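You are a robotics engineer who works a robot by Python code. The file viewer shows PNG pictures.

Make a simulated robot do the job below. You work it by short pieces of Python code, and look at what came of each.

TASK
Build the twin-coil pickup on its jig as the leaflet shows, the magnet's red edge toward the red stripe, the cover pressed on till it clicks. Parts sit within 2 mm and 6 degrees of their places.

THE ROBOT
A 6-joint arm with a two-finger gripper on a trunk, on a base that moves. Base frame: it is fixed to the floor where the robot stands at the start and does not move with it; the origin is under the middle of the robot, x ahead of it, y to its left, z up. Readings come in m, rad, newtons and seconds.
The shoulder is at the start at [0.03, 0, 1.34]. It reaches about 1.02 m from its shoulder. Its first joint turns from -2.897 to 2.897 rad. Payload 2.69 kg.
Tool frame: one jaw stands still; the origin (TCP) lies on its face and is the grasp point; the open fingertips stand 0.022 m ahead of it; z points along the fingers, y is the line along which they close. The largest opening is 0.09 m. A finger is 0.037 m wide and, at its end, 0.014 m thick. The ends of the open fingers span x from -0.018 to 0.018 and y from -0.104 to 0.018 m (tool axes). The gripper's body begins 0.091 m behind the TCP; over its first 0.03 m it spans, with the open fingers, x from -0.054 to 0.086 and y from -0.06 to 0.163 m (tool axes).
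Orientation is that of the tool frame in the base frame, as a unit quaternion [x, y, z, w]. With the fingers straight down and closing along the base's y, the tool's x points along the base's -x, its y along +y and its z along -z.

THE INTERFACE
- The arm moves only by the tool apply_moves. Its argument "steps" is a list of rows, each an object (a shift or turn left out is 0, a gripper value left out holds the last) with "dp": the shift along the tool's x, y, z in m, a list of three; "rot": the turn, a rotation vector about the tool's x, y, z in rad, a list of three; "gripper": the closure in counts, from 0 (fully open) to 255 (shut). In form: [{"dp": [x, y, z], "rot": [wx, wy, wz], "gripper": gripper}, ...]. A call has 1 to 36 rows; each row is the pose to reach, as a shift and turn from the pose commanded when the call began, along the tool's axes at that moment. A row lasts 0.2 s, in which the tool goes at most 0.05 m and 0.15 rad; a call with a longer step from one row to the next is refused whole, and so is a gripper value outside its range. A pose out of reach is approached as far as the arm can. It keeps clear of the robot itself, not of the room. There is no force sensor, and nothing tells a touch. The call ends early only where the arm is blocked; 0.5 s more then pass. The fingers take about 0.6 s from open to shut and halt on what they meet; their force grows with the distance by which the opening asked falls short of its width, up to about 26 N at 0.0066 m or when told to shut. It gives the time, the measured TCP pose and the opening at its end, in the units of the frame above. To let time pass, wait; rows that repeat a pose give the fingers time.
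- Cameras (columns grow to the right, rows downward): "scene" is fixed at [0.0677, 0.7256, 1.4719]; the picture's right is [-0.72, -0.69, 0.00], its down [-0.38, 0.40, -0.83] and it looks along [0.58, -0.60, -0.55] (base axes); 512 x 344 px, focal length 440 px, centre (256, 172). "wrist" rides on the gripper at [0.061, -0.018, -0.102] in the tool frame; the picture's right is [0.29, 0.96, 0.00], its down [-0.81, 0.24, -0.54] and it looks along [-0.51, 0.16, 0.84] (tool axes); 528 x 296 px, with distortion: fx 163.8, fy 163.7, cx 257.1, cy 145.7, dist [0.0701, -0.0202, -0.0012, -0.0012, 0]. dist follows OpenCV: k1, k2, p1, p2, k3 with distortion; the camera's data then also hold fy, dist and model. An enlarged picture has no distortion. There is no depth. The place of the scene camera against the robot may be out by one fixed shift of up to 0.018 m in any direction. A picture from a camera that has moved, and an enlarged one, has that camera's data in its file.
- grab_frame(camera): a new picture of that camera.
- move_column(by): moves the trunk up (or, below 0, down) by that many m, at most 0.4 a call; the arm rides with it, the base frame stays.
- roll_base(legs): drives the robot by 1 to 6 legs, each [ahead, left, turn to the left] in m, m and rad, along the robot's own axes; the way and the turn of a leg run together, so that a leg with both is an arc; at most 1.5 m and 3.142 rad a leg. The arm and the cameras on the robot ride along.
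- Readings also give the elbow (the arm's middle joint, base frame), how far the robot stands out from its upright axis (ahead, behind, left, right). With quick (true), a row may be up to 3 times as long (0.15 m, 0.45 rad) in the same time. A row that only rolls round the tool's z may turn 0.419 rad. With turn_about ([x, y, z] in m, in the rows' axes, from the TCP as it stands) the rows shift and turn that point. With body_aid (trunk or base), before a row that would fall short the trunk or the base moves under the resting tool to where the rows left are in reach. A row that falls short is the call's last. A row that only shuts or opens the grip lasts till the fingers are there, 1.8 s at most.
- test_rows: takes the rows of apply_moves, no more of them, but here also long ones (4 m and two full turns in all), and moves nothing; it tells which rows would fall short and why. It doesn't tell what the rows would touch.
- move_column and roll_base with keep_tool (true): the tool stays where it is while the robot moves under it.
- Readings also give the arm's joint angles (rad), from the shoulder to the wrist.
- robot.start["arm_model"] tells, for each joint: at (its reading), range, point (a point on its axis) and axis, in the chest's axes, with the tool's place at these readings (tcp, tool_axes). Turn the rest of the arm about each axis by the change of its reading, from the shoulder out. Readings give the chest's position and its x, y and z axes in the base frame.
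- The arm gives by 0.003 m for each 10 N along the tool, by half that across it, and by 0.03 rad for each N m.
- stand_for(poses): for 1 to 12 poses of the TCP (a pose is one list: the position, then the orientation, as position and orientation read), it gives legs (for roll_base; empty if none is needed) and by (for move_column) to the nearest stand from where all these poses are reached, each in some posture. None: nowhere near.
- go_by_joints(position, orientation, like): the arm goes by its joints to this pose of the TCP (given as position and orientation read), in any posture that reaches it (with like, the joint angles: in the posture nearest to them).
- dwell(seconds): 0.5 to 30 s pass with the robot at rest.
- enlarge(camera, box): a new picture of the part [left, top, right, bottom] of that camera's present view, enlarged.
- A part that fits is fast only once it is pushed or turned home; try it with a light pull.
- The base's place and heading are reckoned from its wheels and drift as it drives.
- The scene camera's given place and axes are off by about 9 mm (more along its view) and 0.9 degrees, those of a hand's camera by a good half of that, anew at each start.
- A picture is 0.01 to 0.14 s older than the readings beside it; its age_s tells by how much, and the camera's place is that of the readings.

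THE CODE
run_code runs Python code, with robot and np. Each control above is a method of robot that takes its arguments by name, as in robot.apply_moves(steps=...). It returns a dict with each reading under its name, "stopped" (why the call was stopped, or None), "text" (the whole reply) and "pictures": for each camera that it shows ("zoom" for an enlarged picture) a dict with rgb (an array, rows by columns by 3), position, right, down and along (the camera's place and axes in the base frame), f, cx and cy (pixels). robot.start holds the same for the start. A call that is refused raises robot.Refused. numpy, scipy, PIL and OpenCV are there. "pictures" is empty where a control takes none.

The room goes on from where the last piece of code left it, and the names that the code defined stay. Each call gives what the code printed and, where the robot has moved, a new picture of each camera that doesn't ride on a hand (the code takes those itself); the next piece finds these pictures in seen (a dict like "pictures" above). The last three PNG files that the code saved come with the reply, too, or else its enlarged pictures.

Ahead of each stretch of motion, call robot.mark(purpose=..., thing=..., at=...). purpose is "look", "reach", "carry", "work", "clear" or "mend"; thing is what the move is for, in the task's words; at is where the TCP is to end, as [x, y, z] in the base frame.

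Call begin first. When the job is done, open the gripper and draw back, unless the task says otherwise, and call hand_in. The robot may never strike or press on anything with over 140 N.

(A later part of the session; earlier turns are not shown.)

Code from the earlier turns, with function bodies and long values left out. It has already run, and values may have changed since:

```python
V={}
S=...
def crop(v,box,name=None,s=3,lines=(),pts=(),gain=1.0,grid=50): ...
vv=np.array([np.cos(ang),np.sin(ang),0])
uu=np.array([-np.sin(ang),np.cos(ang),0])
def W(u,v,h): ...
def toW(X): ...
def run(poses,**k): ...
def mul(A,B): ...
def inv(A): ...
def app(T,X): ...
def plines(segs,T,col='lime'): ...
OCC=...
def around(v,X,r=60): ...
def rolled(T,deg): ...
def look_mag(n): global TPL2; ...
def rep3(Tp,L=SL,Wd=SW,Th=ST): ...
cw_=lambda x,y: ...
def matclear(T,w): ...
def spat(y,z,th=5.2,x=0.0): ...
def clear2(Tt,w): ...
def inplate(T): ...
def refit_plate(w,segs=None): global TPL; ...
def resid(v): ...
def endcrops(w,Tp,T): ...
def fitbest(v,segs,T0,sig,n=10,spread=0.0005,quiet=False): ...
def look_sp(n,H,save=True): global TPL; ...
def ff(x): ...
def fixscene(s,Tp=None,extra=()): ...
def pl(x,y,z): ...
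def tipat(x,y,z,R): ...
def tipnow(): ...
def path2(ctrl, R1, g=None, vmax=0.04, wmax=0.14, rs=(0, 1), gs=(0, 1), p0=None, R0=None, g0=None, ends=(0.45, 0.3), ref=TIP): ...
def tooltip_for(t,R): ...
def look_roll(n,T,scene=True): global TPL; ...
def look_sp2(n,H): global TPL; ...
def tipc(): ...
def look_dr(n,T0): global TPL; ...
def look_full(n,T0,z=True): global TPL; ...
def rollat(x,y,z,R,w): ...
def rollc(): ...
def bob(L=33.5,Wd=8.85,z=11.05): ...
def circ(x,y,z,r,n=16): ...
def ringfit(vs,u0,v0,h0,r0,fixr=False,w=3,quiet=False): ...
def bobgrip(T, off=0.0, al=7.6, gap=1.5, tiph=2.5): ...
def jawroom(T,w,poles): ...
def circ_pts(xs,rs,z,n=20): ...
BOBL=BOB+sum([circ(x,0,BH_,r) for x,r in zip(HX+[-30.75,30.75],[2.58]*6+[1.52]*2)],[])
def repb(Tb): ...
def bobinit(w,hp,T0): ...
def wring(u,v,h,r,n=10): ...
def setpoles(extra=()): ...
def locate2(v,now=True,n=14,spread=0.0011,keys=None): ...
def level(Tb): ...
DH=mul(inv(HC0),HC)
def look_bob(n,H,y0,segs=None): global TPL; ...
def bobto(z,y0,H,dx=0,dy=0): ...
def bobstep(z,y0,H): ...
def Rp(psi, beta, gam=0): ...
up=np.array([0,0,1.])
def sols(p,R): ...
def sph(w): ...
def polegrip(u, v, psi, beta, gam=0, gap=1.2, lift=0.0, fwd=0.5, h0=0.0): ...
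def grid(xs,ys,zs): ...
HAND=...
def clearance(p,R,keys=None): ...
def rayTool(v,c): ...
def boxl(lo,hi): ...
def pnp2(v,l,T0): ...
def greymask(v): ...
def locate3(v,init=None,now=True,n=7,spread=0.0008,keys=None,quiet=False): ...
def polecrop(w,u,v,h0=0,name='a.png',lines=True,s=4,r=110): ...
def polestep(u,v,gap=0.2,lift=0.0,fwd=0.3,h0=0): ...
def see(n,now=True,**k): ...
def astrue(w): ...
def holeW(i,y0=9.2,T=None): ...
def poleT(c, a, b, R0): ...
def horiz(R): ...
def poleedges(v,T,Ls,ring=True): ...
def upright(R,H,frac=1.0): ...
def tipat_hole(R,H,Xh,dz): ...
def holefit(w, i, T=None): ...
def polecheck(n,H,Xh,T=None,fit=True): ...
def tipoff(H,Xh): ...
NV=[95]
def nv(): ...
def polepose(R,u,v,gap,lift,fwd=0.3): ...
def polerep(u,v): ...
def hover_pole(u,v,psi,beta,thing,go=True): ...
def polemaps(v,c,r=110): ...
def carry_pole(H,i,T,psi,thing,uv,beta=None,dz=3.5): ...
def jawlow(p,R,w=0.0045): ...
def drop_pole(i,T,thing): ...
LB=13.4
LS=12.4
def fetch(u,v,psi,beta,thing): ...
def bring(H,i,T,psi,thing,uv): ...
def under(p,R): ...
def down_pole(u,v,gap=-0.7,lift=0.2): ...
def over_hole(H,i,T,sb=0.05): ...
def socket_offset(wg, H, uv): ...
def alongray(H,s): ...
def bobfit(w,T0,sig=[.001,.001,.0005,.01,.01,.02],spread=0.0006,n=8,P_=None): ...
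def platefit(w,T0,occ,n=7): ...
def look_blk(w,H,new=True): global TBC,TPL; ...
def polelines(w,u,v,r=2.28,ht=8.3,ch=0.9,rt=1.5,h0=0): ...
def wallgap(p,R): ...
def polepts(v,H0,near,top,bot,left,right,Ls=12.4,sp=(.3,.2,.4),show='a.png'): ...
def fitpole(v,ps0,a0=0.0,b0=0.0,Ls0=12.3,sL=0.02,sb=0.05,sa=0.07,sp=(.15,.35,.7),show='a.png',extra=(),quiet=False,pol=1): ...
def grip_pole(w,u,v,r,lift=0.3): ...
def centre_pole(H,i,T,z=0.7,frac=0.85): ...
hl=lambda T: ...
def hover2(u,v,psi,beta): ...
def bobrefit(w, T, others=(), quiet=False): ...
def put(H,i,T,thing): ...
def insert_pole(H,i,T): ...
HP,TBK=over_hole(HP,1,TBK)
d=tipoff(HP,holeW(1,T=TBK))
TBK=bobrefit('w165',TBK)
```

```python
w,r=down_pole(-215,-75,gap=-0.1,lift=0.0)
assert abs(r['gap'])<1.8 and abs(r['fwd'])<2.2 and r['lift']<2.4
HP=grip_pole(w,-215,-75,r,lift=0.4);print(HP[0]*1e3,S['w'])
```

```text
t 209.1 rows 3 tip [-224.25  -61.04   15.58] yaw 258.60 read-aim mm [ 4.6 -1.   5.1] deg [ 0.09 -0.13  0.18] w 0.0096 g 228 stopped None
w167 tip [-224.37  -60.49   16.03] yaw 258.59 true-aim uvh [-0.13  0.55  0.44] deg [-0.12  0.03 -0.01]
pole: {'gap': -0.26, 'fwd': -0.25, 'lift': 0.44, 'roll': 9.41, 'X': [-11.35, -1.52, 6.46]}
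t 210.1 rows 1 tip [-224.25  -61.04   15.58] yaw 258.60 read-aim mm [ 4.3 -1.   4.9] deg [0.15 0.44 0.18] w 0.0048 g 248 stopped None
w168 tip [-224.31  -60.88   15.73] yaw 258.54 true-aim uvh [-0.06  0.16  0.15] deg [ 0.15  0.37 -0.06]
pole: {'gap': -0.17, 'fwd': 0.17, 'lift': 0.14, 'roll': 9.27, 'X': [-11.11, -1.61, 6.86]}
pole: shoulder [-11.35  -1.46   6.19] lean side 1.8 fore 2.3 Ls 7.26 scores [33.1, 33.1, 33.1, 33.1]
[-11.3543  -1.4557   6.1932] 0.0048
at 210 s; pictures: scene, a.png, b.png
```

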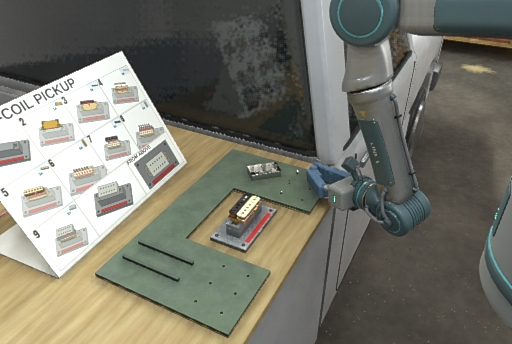

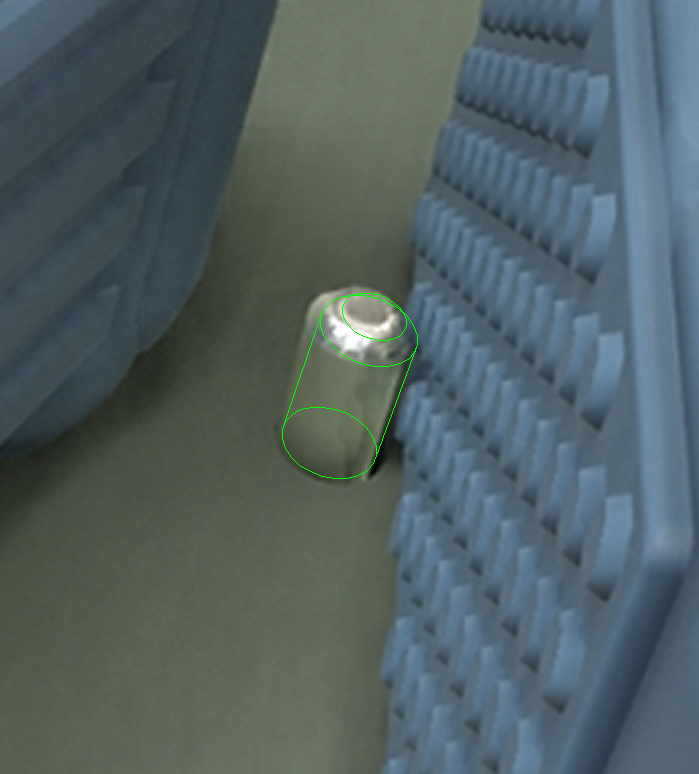

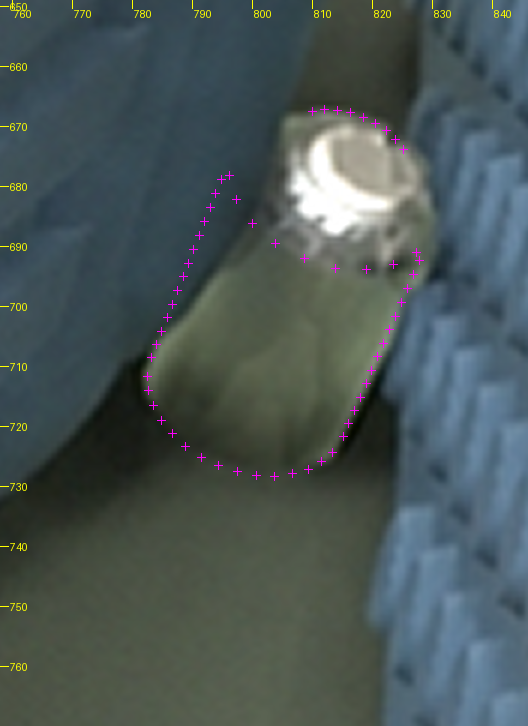

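```python
def place(H,i,uv,psi=-18):
    global TBK
    H,TBK=carry_pole(H,i,TBK,psi,'steel pole',uv,dz=4.0);d=tipoff(H,holeW(i,T=TBK))
    assert S['w']>0.003 and np.hypot(*d[:2])<4
    lean=np.degrees(np.arccos((S['R']@H[1][:,2])@up))
    if not(np.hypot(*d[:2])<0.35 and d[2]<2.6 and lean<2.5): H,TBK=centre_pole(H,i,TBK,z=1.1)
    print('offset',tipoff(H,holeW(i,T=TBK)));return H
HP=place(HP,2,(-215,-75))
```

```text
min clearances {'fix': 8, 'mov': 8, 'body': 33, 'white': 69, 'cam': 130, 'wrist': 62} end {'fix': 5, 'mov': 5, 'body': 30, 'white': 66, 'cam': 132, 'wrist': 59}
every row is in reach
t 213.5 rows 12 tip [-11.13  25.59  70.46] yaw 268.48 read-aim mm [ 4.6 -0.4  5.5] deg [0.18 0.05 0.01] w 0.0048 g 248 stopped None
w169 tip [-10.39  25.47  70.26] yaw 268.49 true-aim uvh [ 0.74 -0.12 -0.2 ] deg [-0.01  0.06  0.01]
pole: shoulder [-11.32  -1.23   6.3 ] lean side 1.8 fore 1.8 Ls 12.40 scores [49.8, 49.8, 49.8, 49.8]
bobbin moved [ 0.1  -0.14 -0.01] pts 43 contrast 0.30
tip - hole [0.74 0.45 3.82] lean [-1.2 -2.2] w 0.0048
t 214.0 rows 1 tip [-10.76  25.71  67.11] yaw 268.52 read-aim mm [ 5.1 -0.8  2.1] deg [ 0.12 -0.09 -0.07] w 0.0048 g 248 stopped None
w170 tip [-11.25  26.09  67.25] yaw 268.46 true-aim uvh [-0.49  0.38  0.14] deg [-0.6   0.4  -0.05]
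pole: shoulder [-11.32  -1.21   6.29] lean side 0.9 fore 1.0 Ls 12.40 scores [45.7, 45.7, 45.7, 45.7]
bobbin moved [0.04 0.17 0.01] pts 37 contrast 0.28
tip - hole [-0.35  0.48  1.12] lean [-0.6 -1.2] w 0.0048
offset [-0.3485  0.4847  1.1192]
at 214 s; pictures: scene, a.png
```

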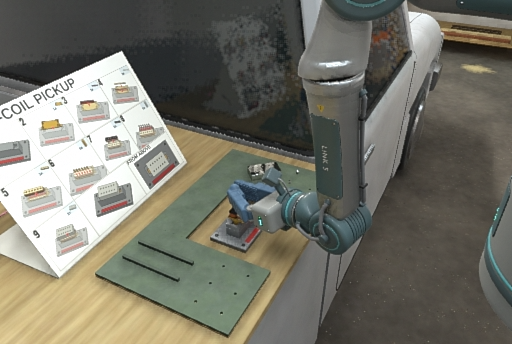

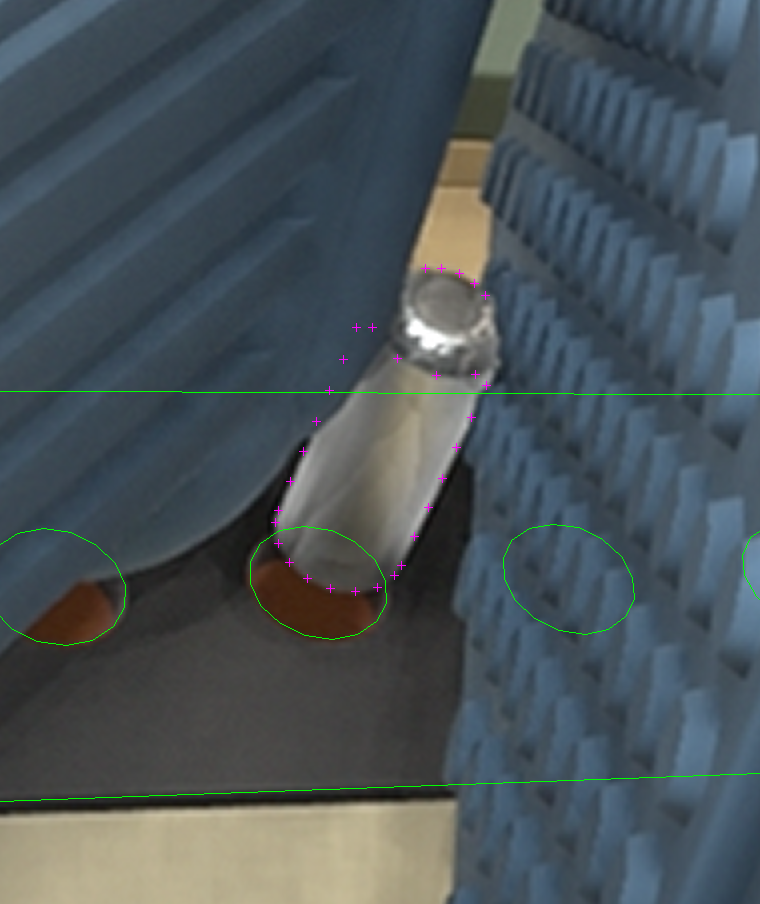

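```python
print(put(HP,2,TBK,'steel pole'))
```

```text
t 214.6 rows 1 tip [-10.9   25.61  62.33] yaw 268.46 read-aim mm [ 5.3 -0.6  3.1] deg [-0.42  0.54  0.14] w 0.0048 g 248 stopped None
w171 tip [-11.11  26.11  61.18] yaw 268.46 true-aim uvh [-0.21  0.5  -1.15] deg [ 0.6  -0.33 -0.01]
depth asked 3.8 tip - hole [-0.33  0.29 -4.82] w 0.0048
pole: shoulder [-11.3   -1.22   6.24] lean side 1.4 fore -1.1 Ls 8.66 scores [33.0, 33.0, 32.9, 32.8]
slip 0.02
t 215.3 rows 1 tip [-10.9   25.61  62.33] yaw 268.46 read-aim mm [ 5.5 -0.4  2.8] deg [-0.41  0.7   0.14] w 0.0097 g 228 stopped None
w172 tip [-11.16  26.01  60.95] yaw 268.49 true-aim uvh [-0.26  0.41 -1.38] deg [ 0.64 -0.34  0.01]
True
at 216 s; pictures: scene, b.png, c.png
```

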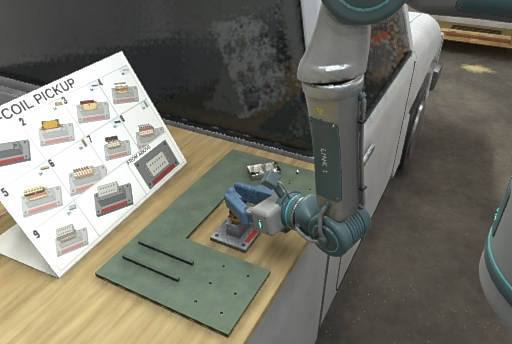

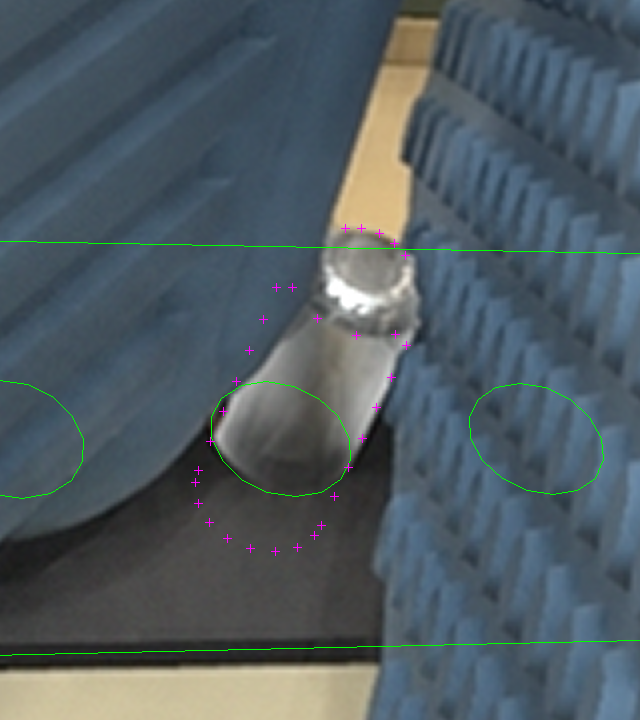

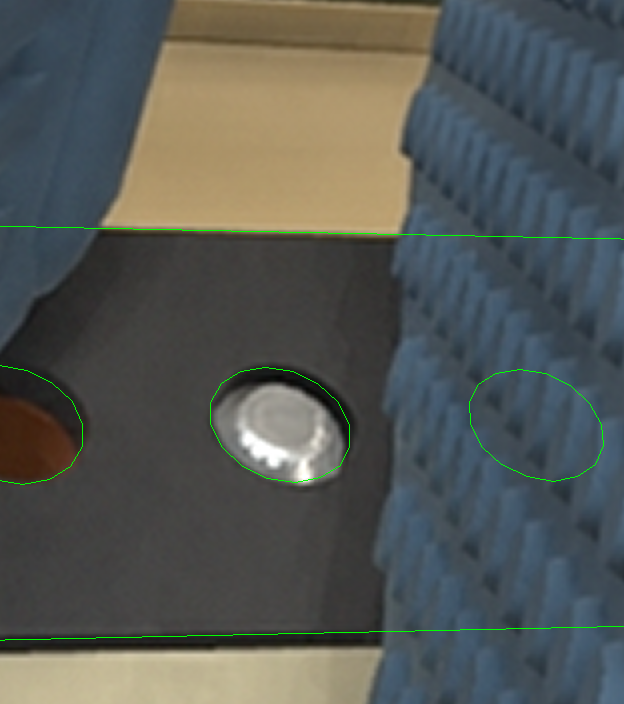

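```python
TBK=bobrefit('w172',TBK)
for k,(T,lo,hi) in OCC.items(): print(k,np.round(toW(T[0]),1),lo,hi)
R1=Rp(-20,74,0);p=polepose(R1,-125,-25,-0.5,0)
for k in('mov','body'):
    X=toW(app((p,R1),HAND[k]));i=np.argsort(-X[:,0])[:6];print(k,np.round(X[i]).tolist())
for v_ in('w149','w156'):
    m=V[v_];Tt=(m['p'],m['R']);P=app(Tt,HAND['mov'])
crop('w149',(0,200,1300,1090),'a.png',s=0.8,gain=1.2,grid=None,pts=app((V['w149']['p'],V['w149']['R']),HAND['mov']))
```

```text
bobbin moved [-0.16  0.22  0.03] pts 22 contrast 0.33
ped [0. 0. 0.] [-47.  -14.    0.5] [47 14 26]
top [0. 0. 0.] [-31 -14  20] [31.  14.  29.3]
base [0. 0. 0.] [-68.5 -38.5  -9. ] [68.5 38.5 -1. ]
m1 [0. 0. 0.] [  95.5 -169.5   -9. ] [244.5 104.5  -0.5]
m2 [0. 0. 0.] [-244.5 -169.5   -9. ] [-95.5 104.5  -0.5]
m3 [0. 0. 0.] [-100.  -169.5   -9. ] [100.  -80.5  -0.5]
plate [ 0.   0.  31.2] [-34.5 -18.5  -1.2] [34.5 18.5  3. ]
bob [ 0.5 -0.5 31.2] [-34.5   0.    3. ] [34.5 18.2 14.2]
bob2 [ 0.  -0.5 31.2] [-34.5 -18.2   3. ] [34.5  0.  14.2]
mov [[-40.0, -86.0, 24.0], [-44.0, -76.0, 63.0], [-57.0, -41.0, 11.0], [-61.0, -30.0, 49.0], [-64.0, -95.0, 24.0], [-68.0, -84.0, 63.0]]
body [[-25.0, -121.0, 25.0], [-31.0, -106.0, 83.0], [-37.0, -88.0, 15.0], [-43.0, -72.0, 72.0], [-62.0, -145.0, 3.0], [-73.0, -112.0, -7.0]]
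at 216 s; pictures: a.png
```

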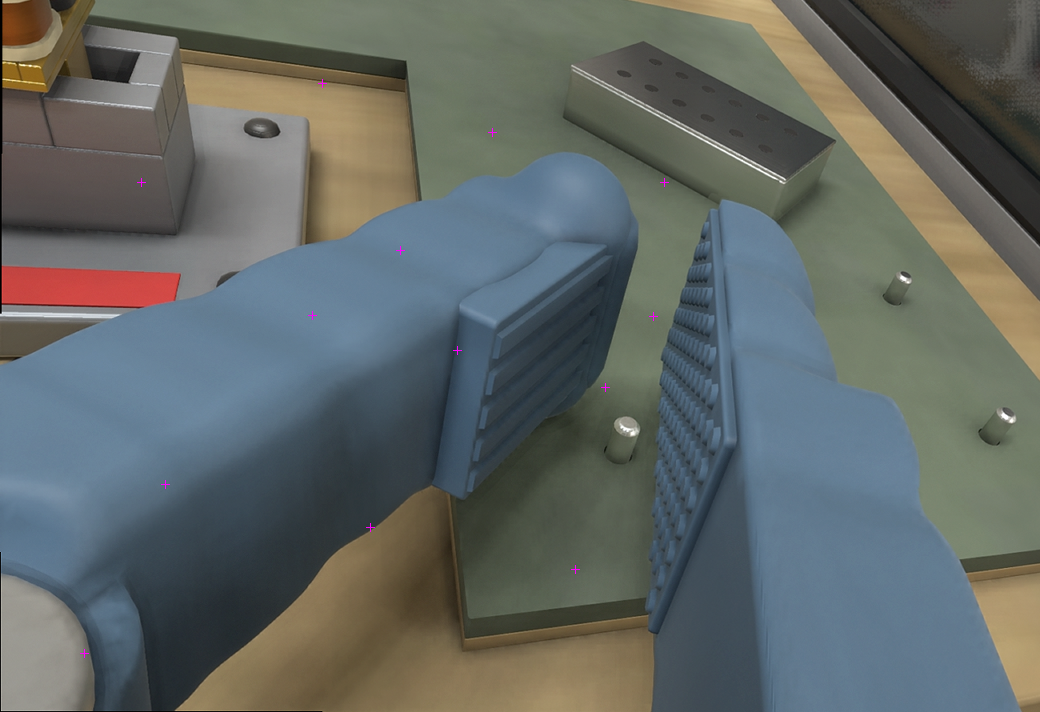

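```python
w=hover2(-125,-25,-20,74.5)
```

```text
min clearances {'fix': 2, 'mov': 0, 'body': 17, 'white': 74, 'cam': 98, 'wrist': 61} end {'fix': -3, 'mov': -2, 'body': 11, 'white': 102, 'cam': 92, 'wrist': 128}
every row is in reach
wall 46.6
min clearances {'fix': 2, 'mov': 0, 'body': 17, 'white': 74, 'cam': 98, 'wrist': 61} end {'fix': -3, 'mov': -2, 'body': 11, 'white': 102, 'cam': 92, 'wrist': 128}
every row is in reach
t 217.6 rows 7 tip [-134.83  -10.22   26.05] yaw 266.47 read-aim mm [ 4.6 -0.4  5.3] deg [-0.16  0.12 -0.05] w 0.0097 g 228 stopped None
   {'n': 687, 'inl': 679, 'med': 0.11, 'sd': array([0.05, 0.04, 0.05, 0.18, 0.23, 0.15])} vs reading [ 1.4 -4.8 -0.8  1.3 -3.6  0. ]
w173 tip [-134.37  -10.46   27.2 ] yaw 266.35 true-aim uvh [ 0.46 -0.23  1.16] deg [ 0.18 -0.13 -0.12]
pole: {'gap': 2.08, 'fwd': 0.68, 'lift': 11.66, 'roll': 22.42, 'X': [-23.61, -3.86, 11.07]}
at 218 s; pictures: scene, a.png
```

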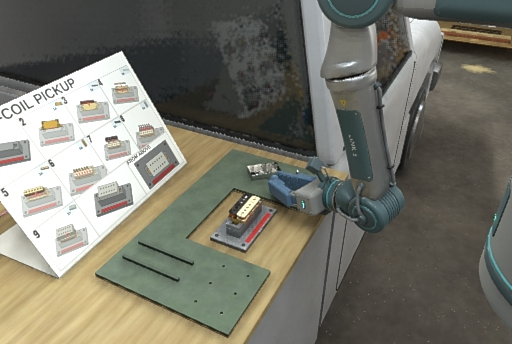

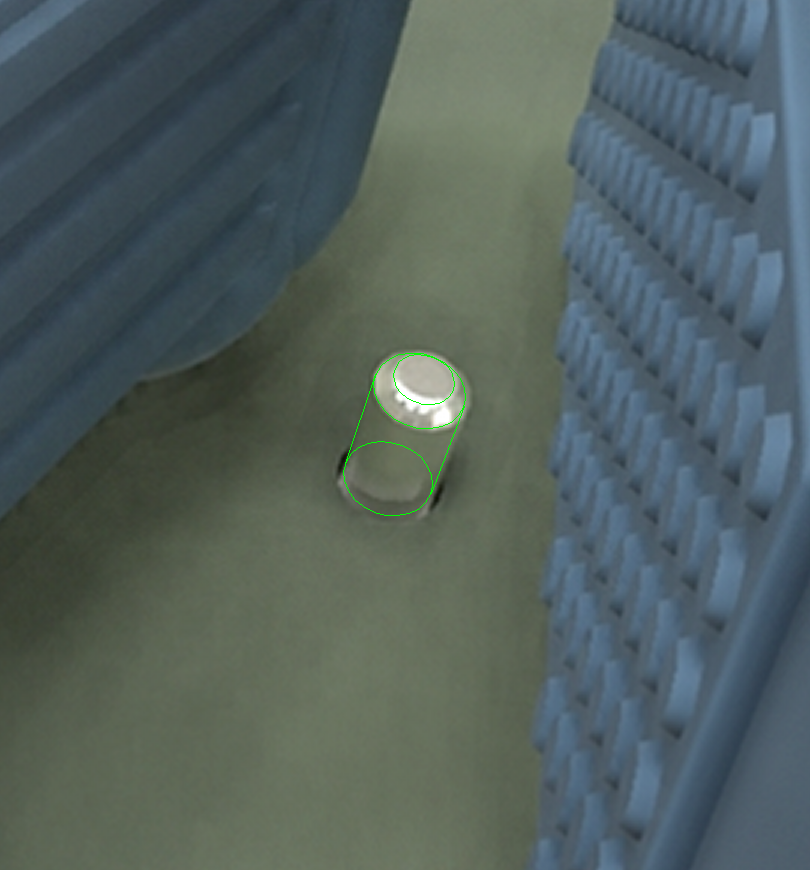

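```python
w,r=down_pole(-125,-25,gap=-0.3,lift=0.0)
assert abs(r['gap'])<1.8 and abs(r['fwd'])<2.2 and r['lift']<2.4
HP=grip_pole(w,-125,-25,r,lift=0.1);print(HP[0]*1e3,S['w'])
```

```text
t 218.5 rows 3 tip [-132.3    -9.3    15.54] yaw 266.35 read-aim mm [ 3.1 -1.9  5.8] deg [ 0.02 -0.01  0.07] w 0.0097 g 228 stopped None
w174 tip [-133.31   -9.98   16.04] yaw 266.32 true-aim uvh [-1.01 -0.69  0.49] deg [ 0.07 -0.02 -0.03]
pole: {'gap': 0.88, 'fwd': 0.6, 'lift': 0.5, 'roll': 11.26, 'X': [-12.89, -2.66, 8.0]}
t 219.2 rows 2 tip [-132.35   -9.31   15.64] yaw 266.32 read-aim mm [ 3.3 -1.6  5.7] deg [-0.12 -0.07 -0.03] w 0.0044 g 248 stopped None
w175 tip [-133.7    -9.47   15.39] yaw 266.32 true-aim uvh [-1.34 -0.16 -0.25] deg [-0.1  -0.08  0.  ]
pole: {'gap': 1.07, 'fwd': -0.02, 'lift': -0.15, 'roll': 10.56, 'X': [-12.4, -2.85, 7.21]}
pole: shoulder [-12.33  -1.55   7.57] lean side 6.0 fore -4.4 Ls 7.36 scores [36.5, 34.6, 34.1, 34.0]
[-12.3278  -1.5485   7.5743] 0.0044
at 219 s; pictures: scene, a.png, b.png
```

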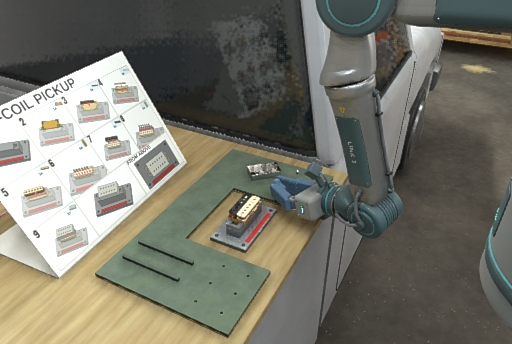

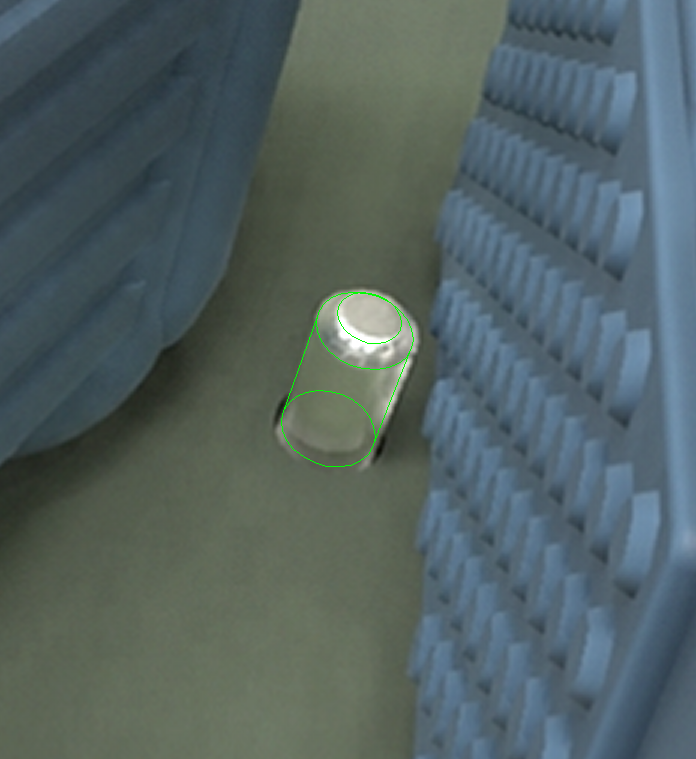

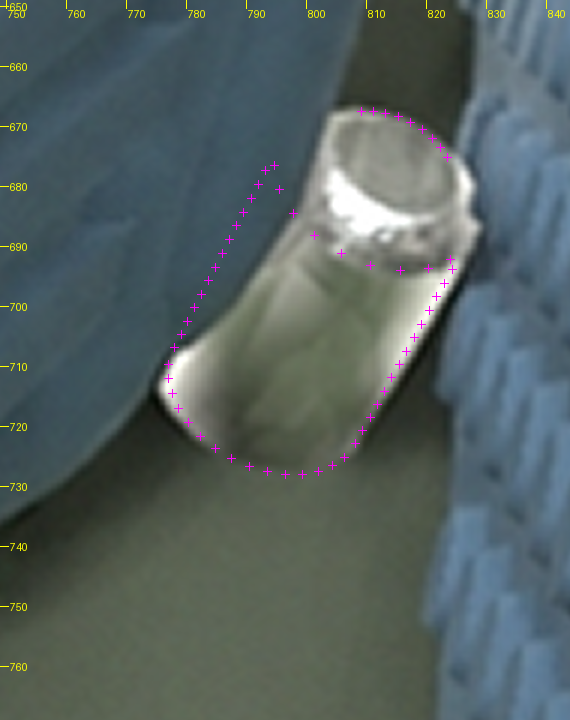

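```python
HP=place(HP,3,(-125,-25))
```

```text
min clearances {'fix': 9, 'mov': 6, 'body': 22, 'white': 76, 'cam': 122, 'wrist': 66} end {'fix': 6, 'mov': 6, 'body': 34, 'white': 73, 'cam': 134, 'wrist': 63}
every row is in reach
t 221.3 rows 9 tip [-1.16 25.04 71.29] yaw 268.52 read-aim mm [3.5 0.5 2.9] deg [ 0.16 -0.18 -0.04] w 0.0044 g 248 stopped None
w176 tip [-0.22 25.39 71.78] yaw 268.39 true-aim uvh [0.94 0.35 0.49] deg [-0.19  0.   -0.13]
pole: shoulder [-12.39  -1.21   7.43] lean side 1.7 fore -0.5 Ls 12.40 scores [47.2, 47.2, 47.2, 47.2]
bobbin moved [-0.13  0.12 -0.2 ] pts 40 contrast 0.28
tip - hole [1.2  0.06 4.43] lean [-1.7 -0.1] w 0.0044
t 221.9 rows 1 tip [-1.42 25.33 68.45] yaw 268.39 read-aim mm [4.6 1.  3.8] deg [0.15 0.16 0.4 ] w 0.0044 g 248 stopped None
w177 tip [ 0.5  24.53 68.46] yaw 268.50 true-aim uvh [ 1.92 -0.8   0.01] deg [0.08 0.04 0.11]
pole: shoulder [-12.4   -1.31   7.48] lean side 1.4 fore 0.1 Ls 12.40 scores [43.0, 43.0, 43.0, 43.0]
bobbin moved [ 0.37 -0.    0.01] pts 23 contrast 0.26
tip - hole [ 1.55 -0.64  1.11] lean [-1.3 -0.5] w 0.0044
offset [ 1.5518 -0.6412  1.115 ]
at 222 s; pictures: scene, a.png
```

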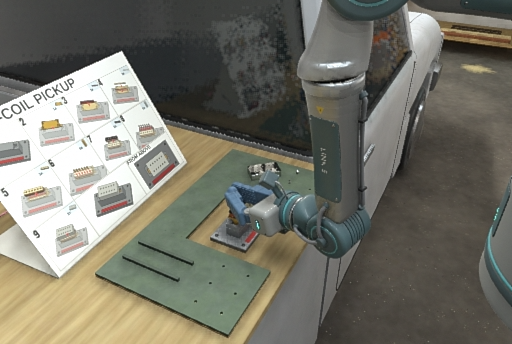

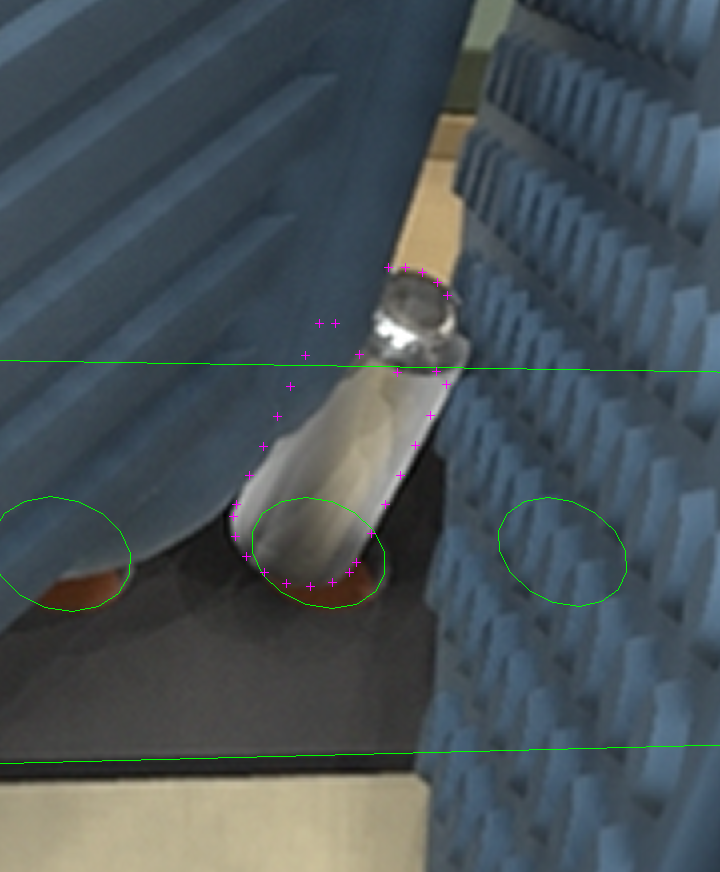

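```python
TBK=(TBK[0]-uu*0.00025,TBK[1])
run([(S['p']-uu*0.00145+vv*0.0005,S['R'],None)]);HP,TBK=over_hole(HP,3,TBK);d=tipoff(HP,holeW(3,T=TBK))
w='w%d'%NV[0];w=w if w in V else 'w%d'%(NV[0]-1);Tp=mul((S['p'],S['R']),HP)
crop(w,around(w,app(Tp,np.array([[0,0,0],[0,0,-0.0145]])),36),'b.png',s=6,gain=1.7,grid=10,pts=poleedges(w,Tp,LS)[0],lines=hl(TBK))
```

```text
t 222.4 rows 1 tip [-0.95 25.03 68.46] yaw 268.50 read-aim mm [ 4.4 -2.4  3.3] deg [0.05 0.08 0.23] w 0.0044 g 248 stopped None
w178 tip [-1.08 25.18 67.63] yaw 268.46 true-aim uvh [-0.12  0.15 -0.83] deg [ 0.01  0.   -0.03]
pole: shoulder [-12.4   -1.3    7.48] lean side 1.4 fore -0.2 Ls 12.40 scores [39.2, 39.2, 39.2, 39.2]
bobbin moved [ 0.28 -0.    0.2 ] pts 18 contrast 0.24
tip - hole [ 0.02 -0.07  0.29] lean [-1.4 -0.2] w 0.0044
at 222 s; pictures: scene, a.png, b.png
```

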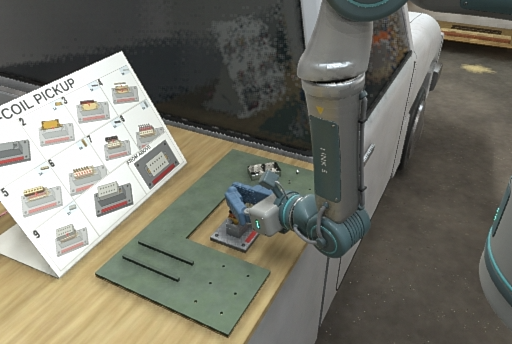

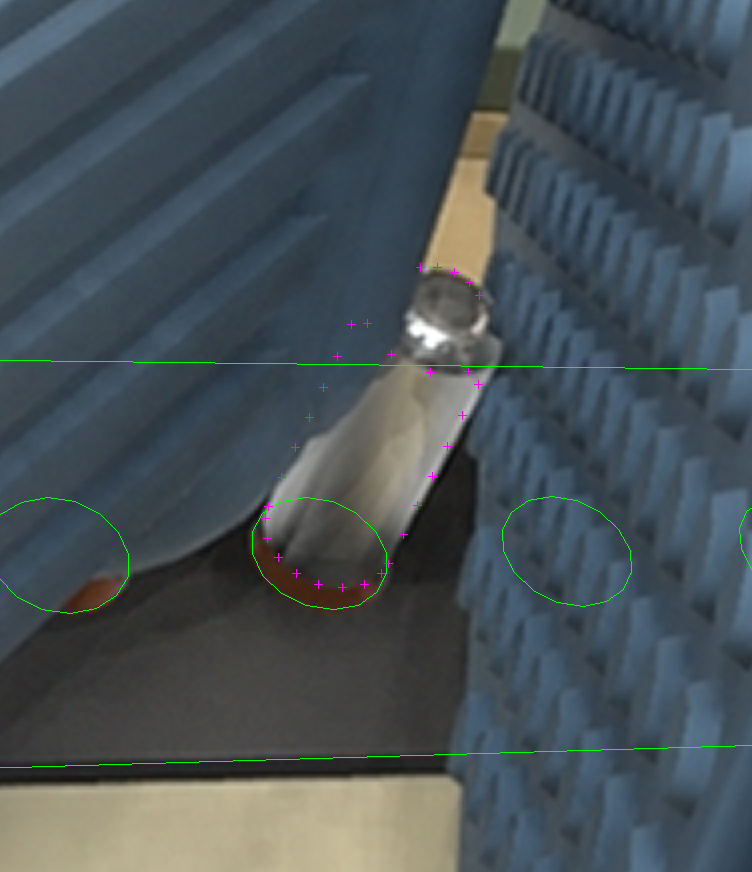

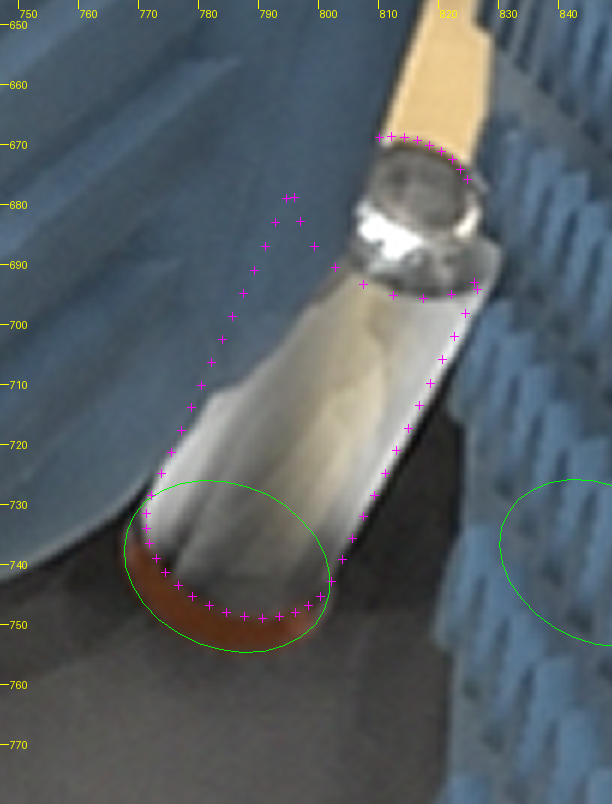

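```python
print(put(HP,3,TBK,'steel pole'))
```

```text
t 223.0 rows 1 tip [-1.1  25.25 63.55] yaw 268.46 read-aim mm [ 4.1 -0.3  3.9] deg [0.14 0.23 0.33] w 0.0044 g 248 stopped None
w179 tip [-1.92 25.37 63.31] yaw 268.47 true-aim uvh [-0.82  0.12 -0.23] deg [0.01 0.01 0.01]
depth asked 3.8 tip - hole [-0.82  0.11 -4.03] w 0.0044
pole: shoulder [-12.34  -1.36   7.36] lean side 1.3 fore -1.4 Ls 9.47 scores [38.7, 38.6, 38.4, 38.3]
slip 0.06
t 223.7 rows 1 tip [-1.1  25.25 63.55] yaw 268.46 read-aim mm [4.4 0.1 4.4] deg [-0.04  0.14  0.19] w 0.01 g 228 stopped None
w180 tip [-1.59 25.85 63.77] yaw 268.46 true-aim uvh [-0.49  0.6   0.22] deg [ 0.08 -0.04 -0.  ]
True
at 224 s; pictures: scene, b.png, c.png
```

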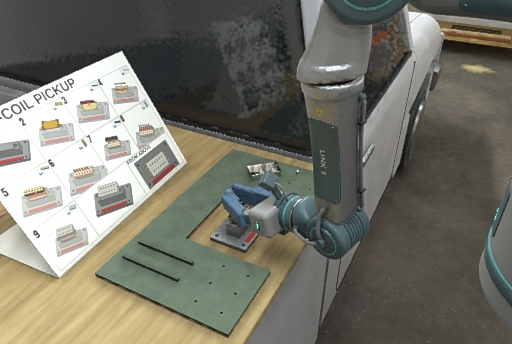

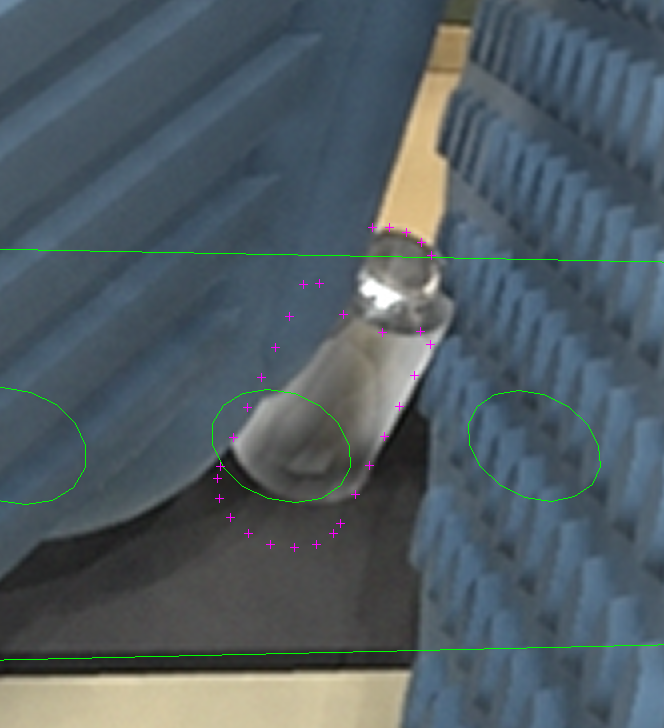

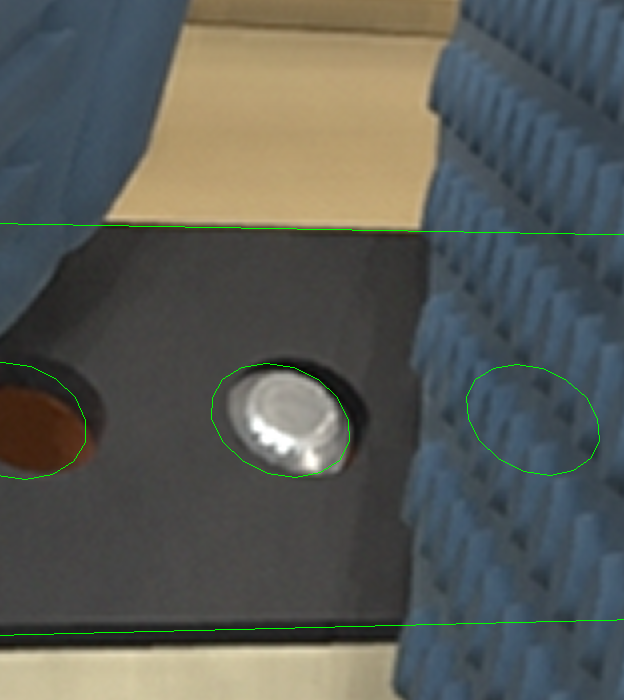

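```python
TBK=bobrefit('w180',TBK)
CC=np.array([(-166,83),(-216,31),(-187,4),(-139,57)],float)
Xc=np.vstack([W(CC[:,0],CC[:,1],np.full(4,h)) for h in(0,17)])
for nm,v_ in(('a.png','w149'),('b.png','w173'),('c.png','w1')):
    bx=around(v_,Xc,30);s=round(1000/(bx[2]-bx[0]),1);print(v_,np.round(bx),s)
    crop(v_,bx,nm,s=s,gain=1.3,grid=20,pts=Xc)
```

```text
bobbin moved [-0.76  0.39  0.07] pts 24 contrast 0.31
w149 [ 676.  220. 1076.  518.] 2.5
w173 [ 722.  264. 1184.  644.] 2.2
w1 [250. 422. 474. 738.] 4.5
at 224 s; pictures: a.png, b.png, c.png
```

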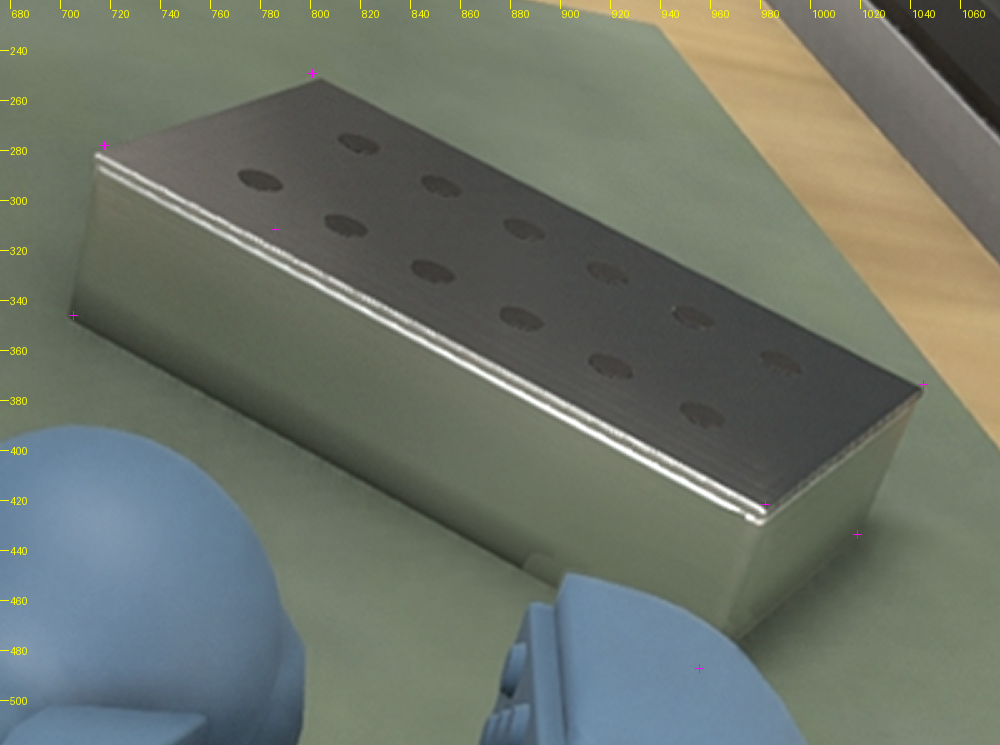

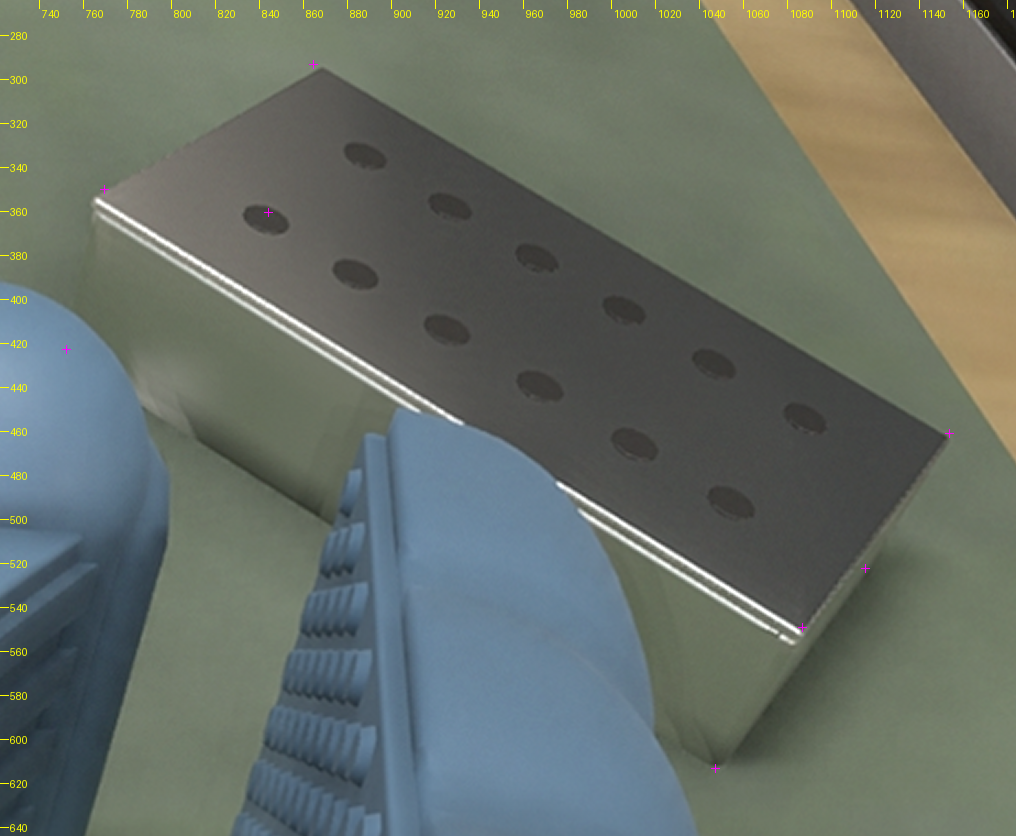

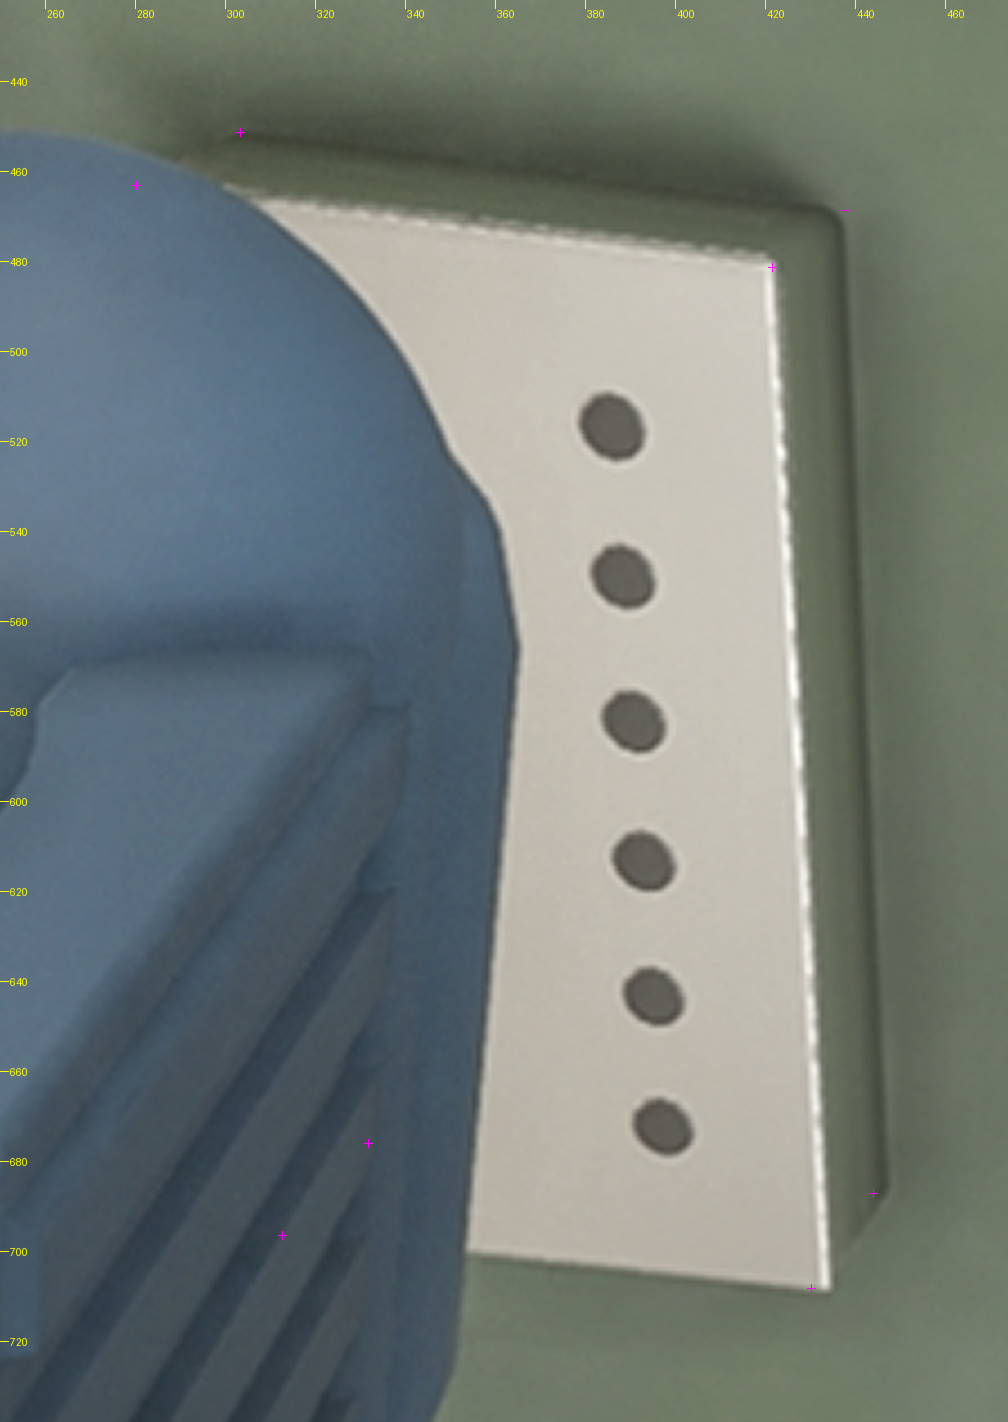

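```python
COVC=np.array([-177.1,43.6]);ca=np.radians(47.3)
def covgap(p,R):
    P=np.vstack([grid([-18,0,18],[0.5,8,16],[25,15,0]),sph(0.01)+0.0098*np.array([[0,0,1],[0,-1,0],[0,-.7,.7],[-.7,0,.7],[-.6,-.6,.5]]),grid([-20,20],[-35],[-5]),grid([-20,20],[-60],[-30])])
    X=toW(app((p,R),P));d=X[:,:2]-COVC;a=abs(d@[np.cos(ca),np.sin(ca)])-36;b=abs(d@[-np.sin(ca),np.cos(ca)])-20;return round(float(np.linalg.norm(np.maximum(0,np.c_[a,b,X[:,2]-17]),axis=1).min()),1)
for u,psi,be in((-170,-23,73.5),(-215,-26,72)):
    R1=Rp(psi,be,0);p=polepose(R1,u,-25,-0.3,0);print(u,covgap(p,R1),wallgap(p,R1),under(p,R1),sols(p,R1)[:1])
ps=hover_pole(-170,-25,-23,73.5,'steel pole',go=False);print([covgap(p,R) for p,R,g in ps])
if min(covgap(p,R) for p,R,g in ps)>6: w=hover2(-170,-25,-23,73.5)
```

```text
-170 12.9 20.8 {'boxmax': (3.3, [-114.0, -109.0]), 'boxseen': (9.6, [-122.0, -111.0]), 'white': (109.0, [-221.0, -153.0]), 'ring': (20.3, [-98.0, -121.0]), 'mov': (7.3, [-105.0, -29.0])} [([-0.28, 1.47, 1.98, -2.77, 1.57, 0.12], 0.1)]
-215 14.9 23.5 {'boxmax': (-2.6, [-155.0, -107.0]), 'boxseen': (12.5, [-163.0, -108.0]), 'white': (112.0, [-259.0, -155.0]), 'ring': (23.8, [-138.0, -117.0]), 'mov': (8.5, [-150.0, -25.0])} [([-0.18, 1.45, 1.97, -2.82, 1.52, 0.1], 0.05)]
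min clearances {'fix': 2, 'mov': 3, 'body': 18, 'white': 77, 'cam': 99, 'wrist': 59} end {'fix': -3, 'mov': -2, 'body': 13, 'white': 918, 'cam': 93, 'wrist': 130}
every row is in reach
[126.8, 107.8, 89.7, 74.2, 58.1, 40.6, 24.0, 17.9, 15.1]
min clearances {'fix': 2, 'mov': 3, 'body': 18, 'white': 77, 'cam': 99, 'wrist': 59} end {'fix': -3, 'mov': -2, 'body': 13, 'white': 918, 'cam': 93, 'wrist': 130}
every row is in reach
wall 20.9
min clearances {'fix': 2, 'mov': 3, 'body': 18, 'white': 77, 'cam': 99, 'wrist': 59} end {'fix': -3, 'mov': -2, 'body': 13, 'white': 918, 'cam': 93, 'wrist': 130}
every row is in reach
t 225.8 rows 9 tip [-180.62  -10.68   26.02] yaw 263.47 read-aim mm [ 6.  -0.4  3.5] deg [0.2  0.18 0.52] w 0.01 g 228 stopped None
   {'n': 496, 'inl': 492, 'med': 0.07, 'sd': array([0.08, 0.06, 0.05, 0.25, 0.34, 0.21])} vs reading [-0.2 -4.2 -0.5  1.  -2.1  1.7]
w181 tip [-181.3    -9.79   26.37] yaw 263.69 true-aim uvh [-0.68  0.89  0.35] deg [-0.04  0.19  0.22]
pole: {'gap': 2.69, 'fwd': -0.77, 'lift': 10.85, 'roll': 21.95, 'X': [-23.44, -4.47, 9.77]}
at 226 s; pictures: scene, a.png
```

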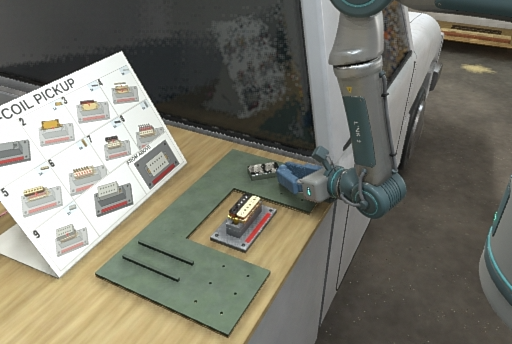

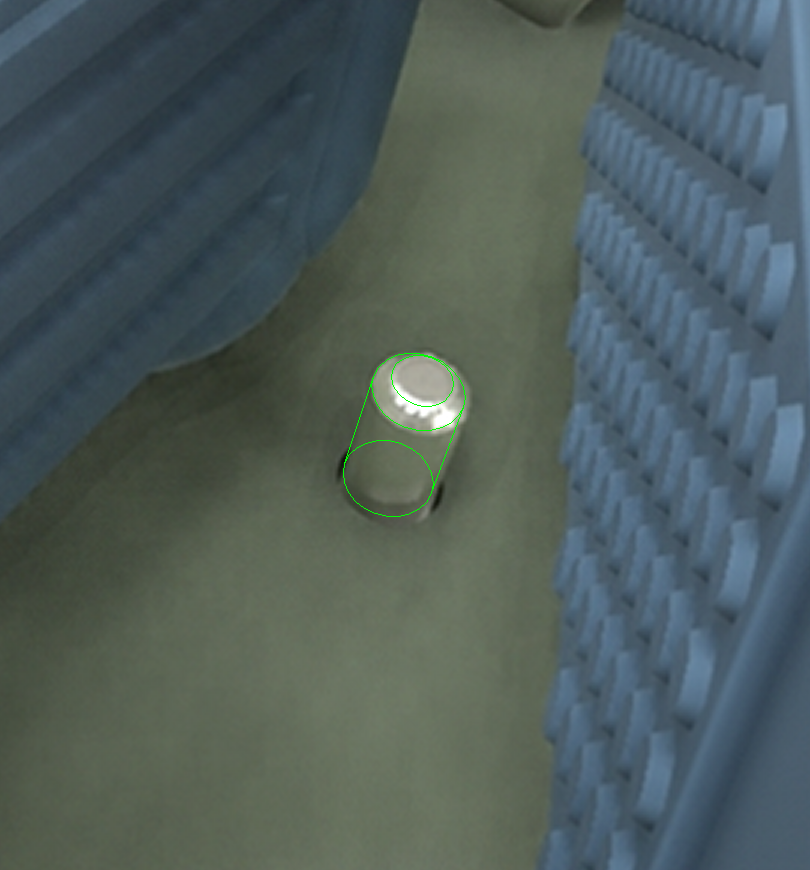

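```python
w,r=down_pole(-170,-25,gap=-0.3,lift=0.0)
assert abs(r['gap'])<1.8 and abs(r['fwd'])<2.2 and r['lift']<2.4
HP=grip_pole(w,-170,-25,r,lift=0.1);print(HP[0]*1e3,S['w'])
```

```text
t 226.7 rows 3 tip [-178.1    -9.61   15.52] yaw 263.69 read-aim mm [ 5.  -0.7  4. ] deg [-0.03  0.18 -0.02] w 0.01 g 228 stopped None
w182 tip [-178.28  -10.29   15.96] yaw 263.64 true-aim uvh [-0.18 -0.68  0.44] deg [ 0.09 -0.01 -0.05]
pole: {'gap': 0.12, 'fwd': 0.86, 'lift': 0.44, 'roll': 11.55, 'X': [-13.01, -1.9, 8.38]}
t 227.4 rows 1 tip [-178.1    -9.61   15.52] yaw 263.69 read-aim mm [ 5.  -0.5  4. ] deg [-0.15 -0.23 -0.09] w 0.0044 g 248 stopped None
w183 tip [-177.94  -10.09   15.7 ] yaw 263.53 true-aim uvh [ 0.16 -0.49  0.18] deg [-0.14 -0.21 -0.17]
pole: {'gap': -0.29, 'fwd': 0.79, 'lift': 0.18, 'roll': 11.18, 'X': [-12.7, -1.49, 8.19]}
pole: shoulder [-12.65  -1.49   8.48] lean side 2.1 fore -2.7 Ls 7.32 scores [35.5, 35.3, 35.3, 35.1]
[-12.6471  -1.4884   8.4812] 0.0044
at 227 s; pictures: scene, a.png, b.png
```

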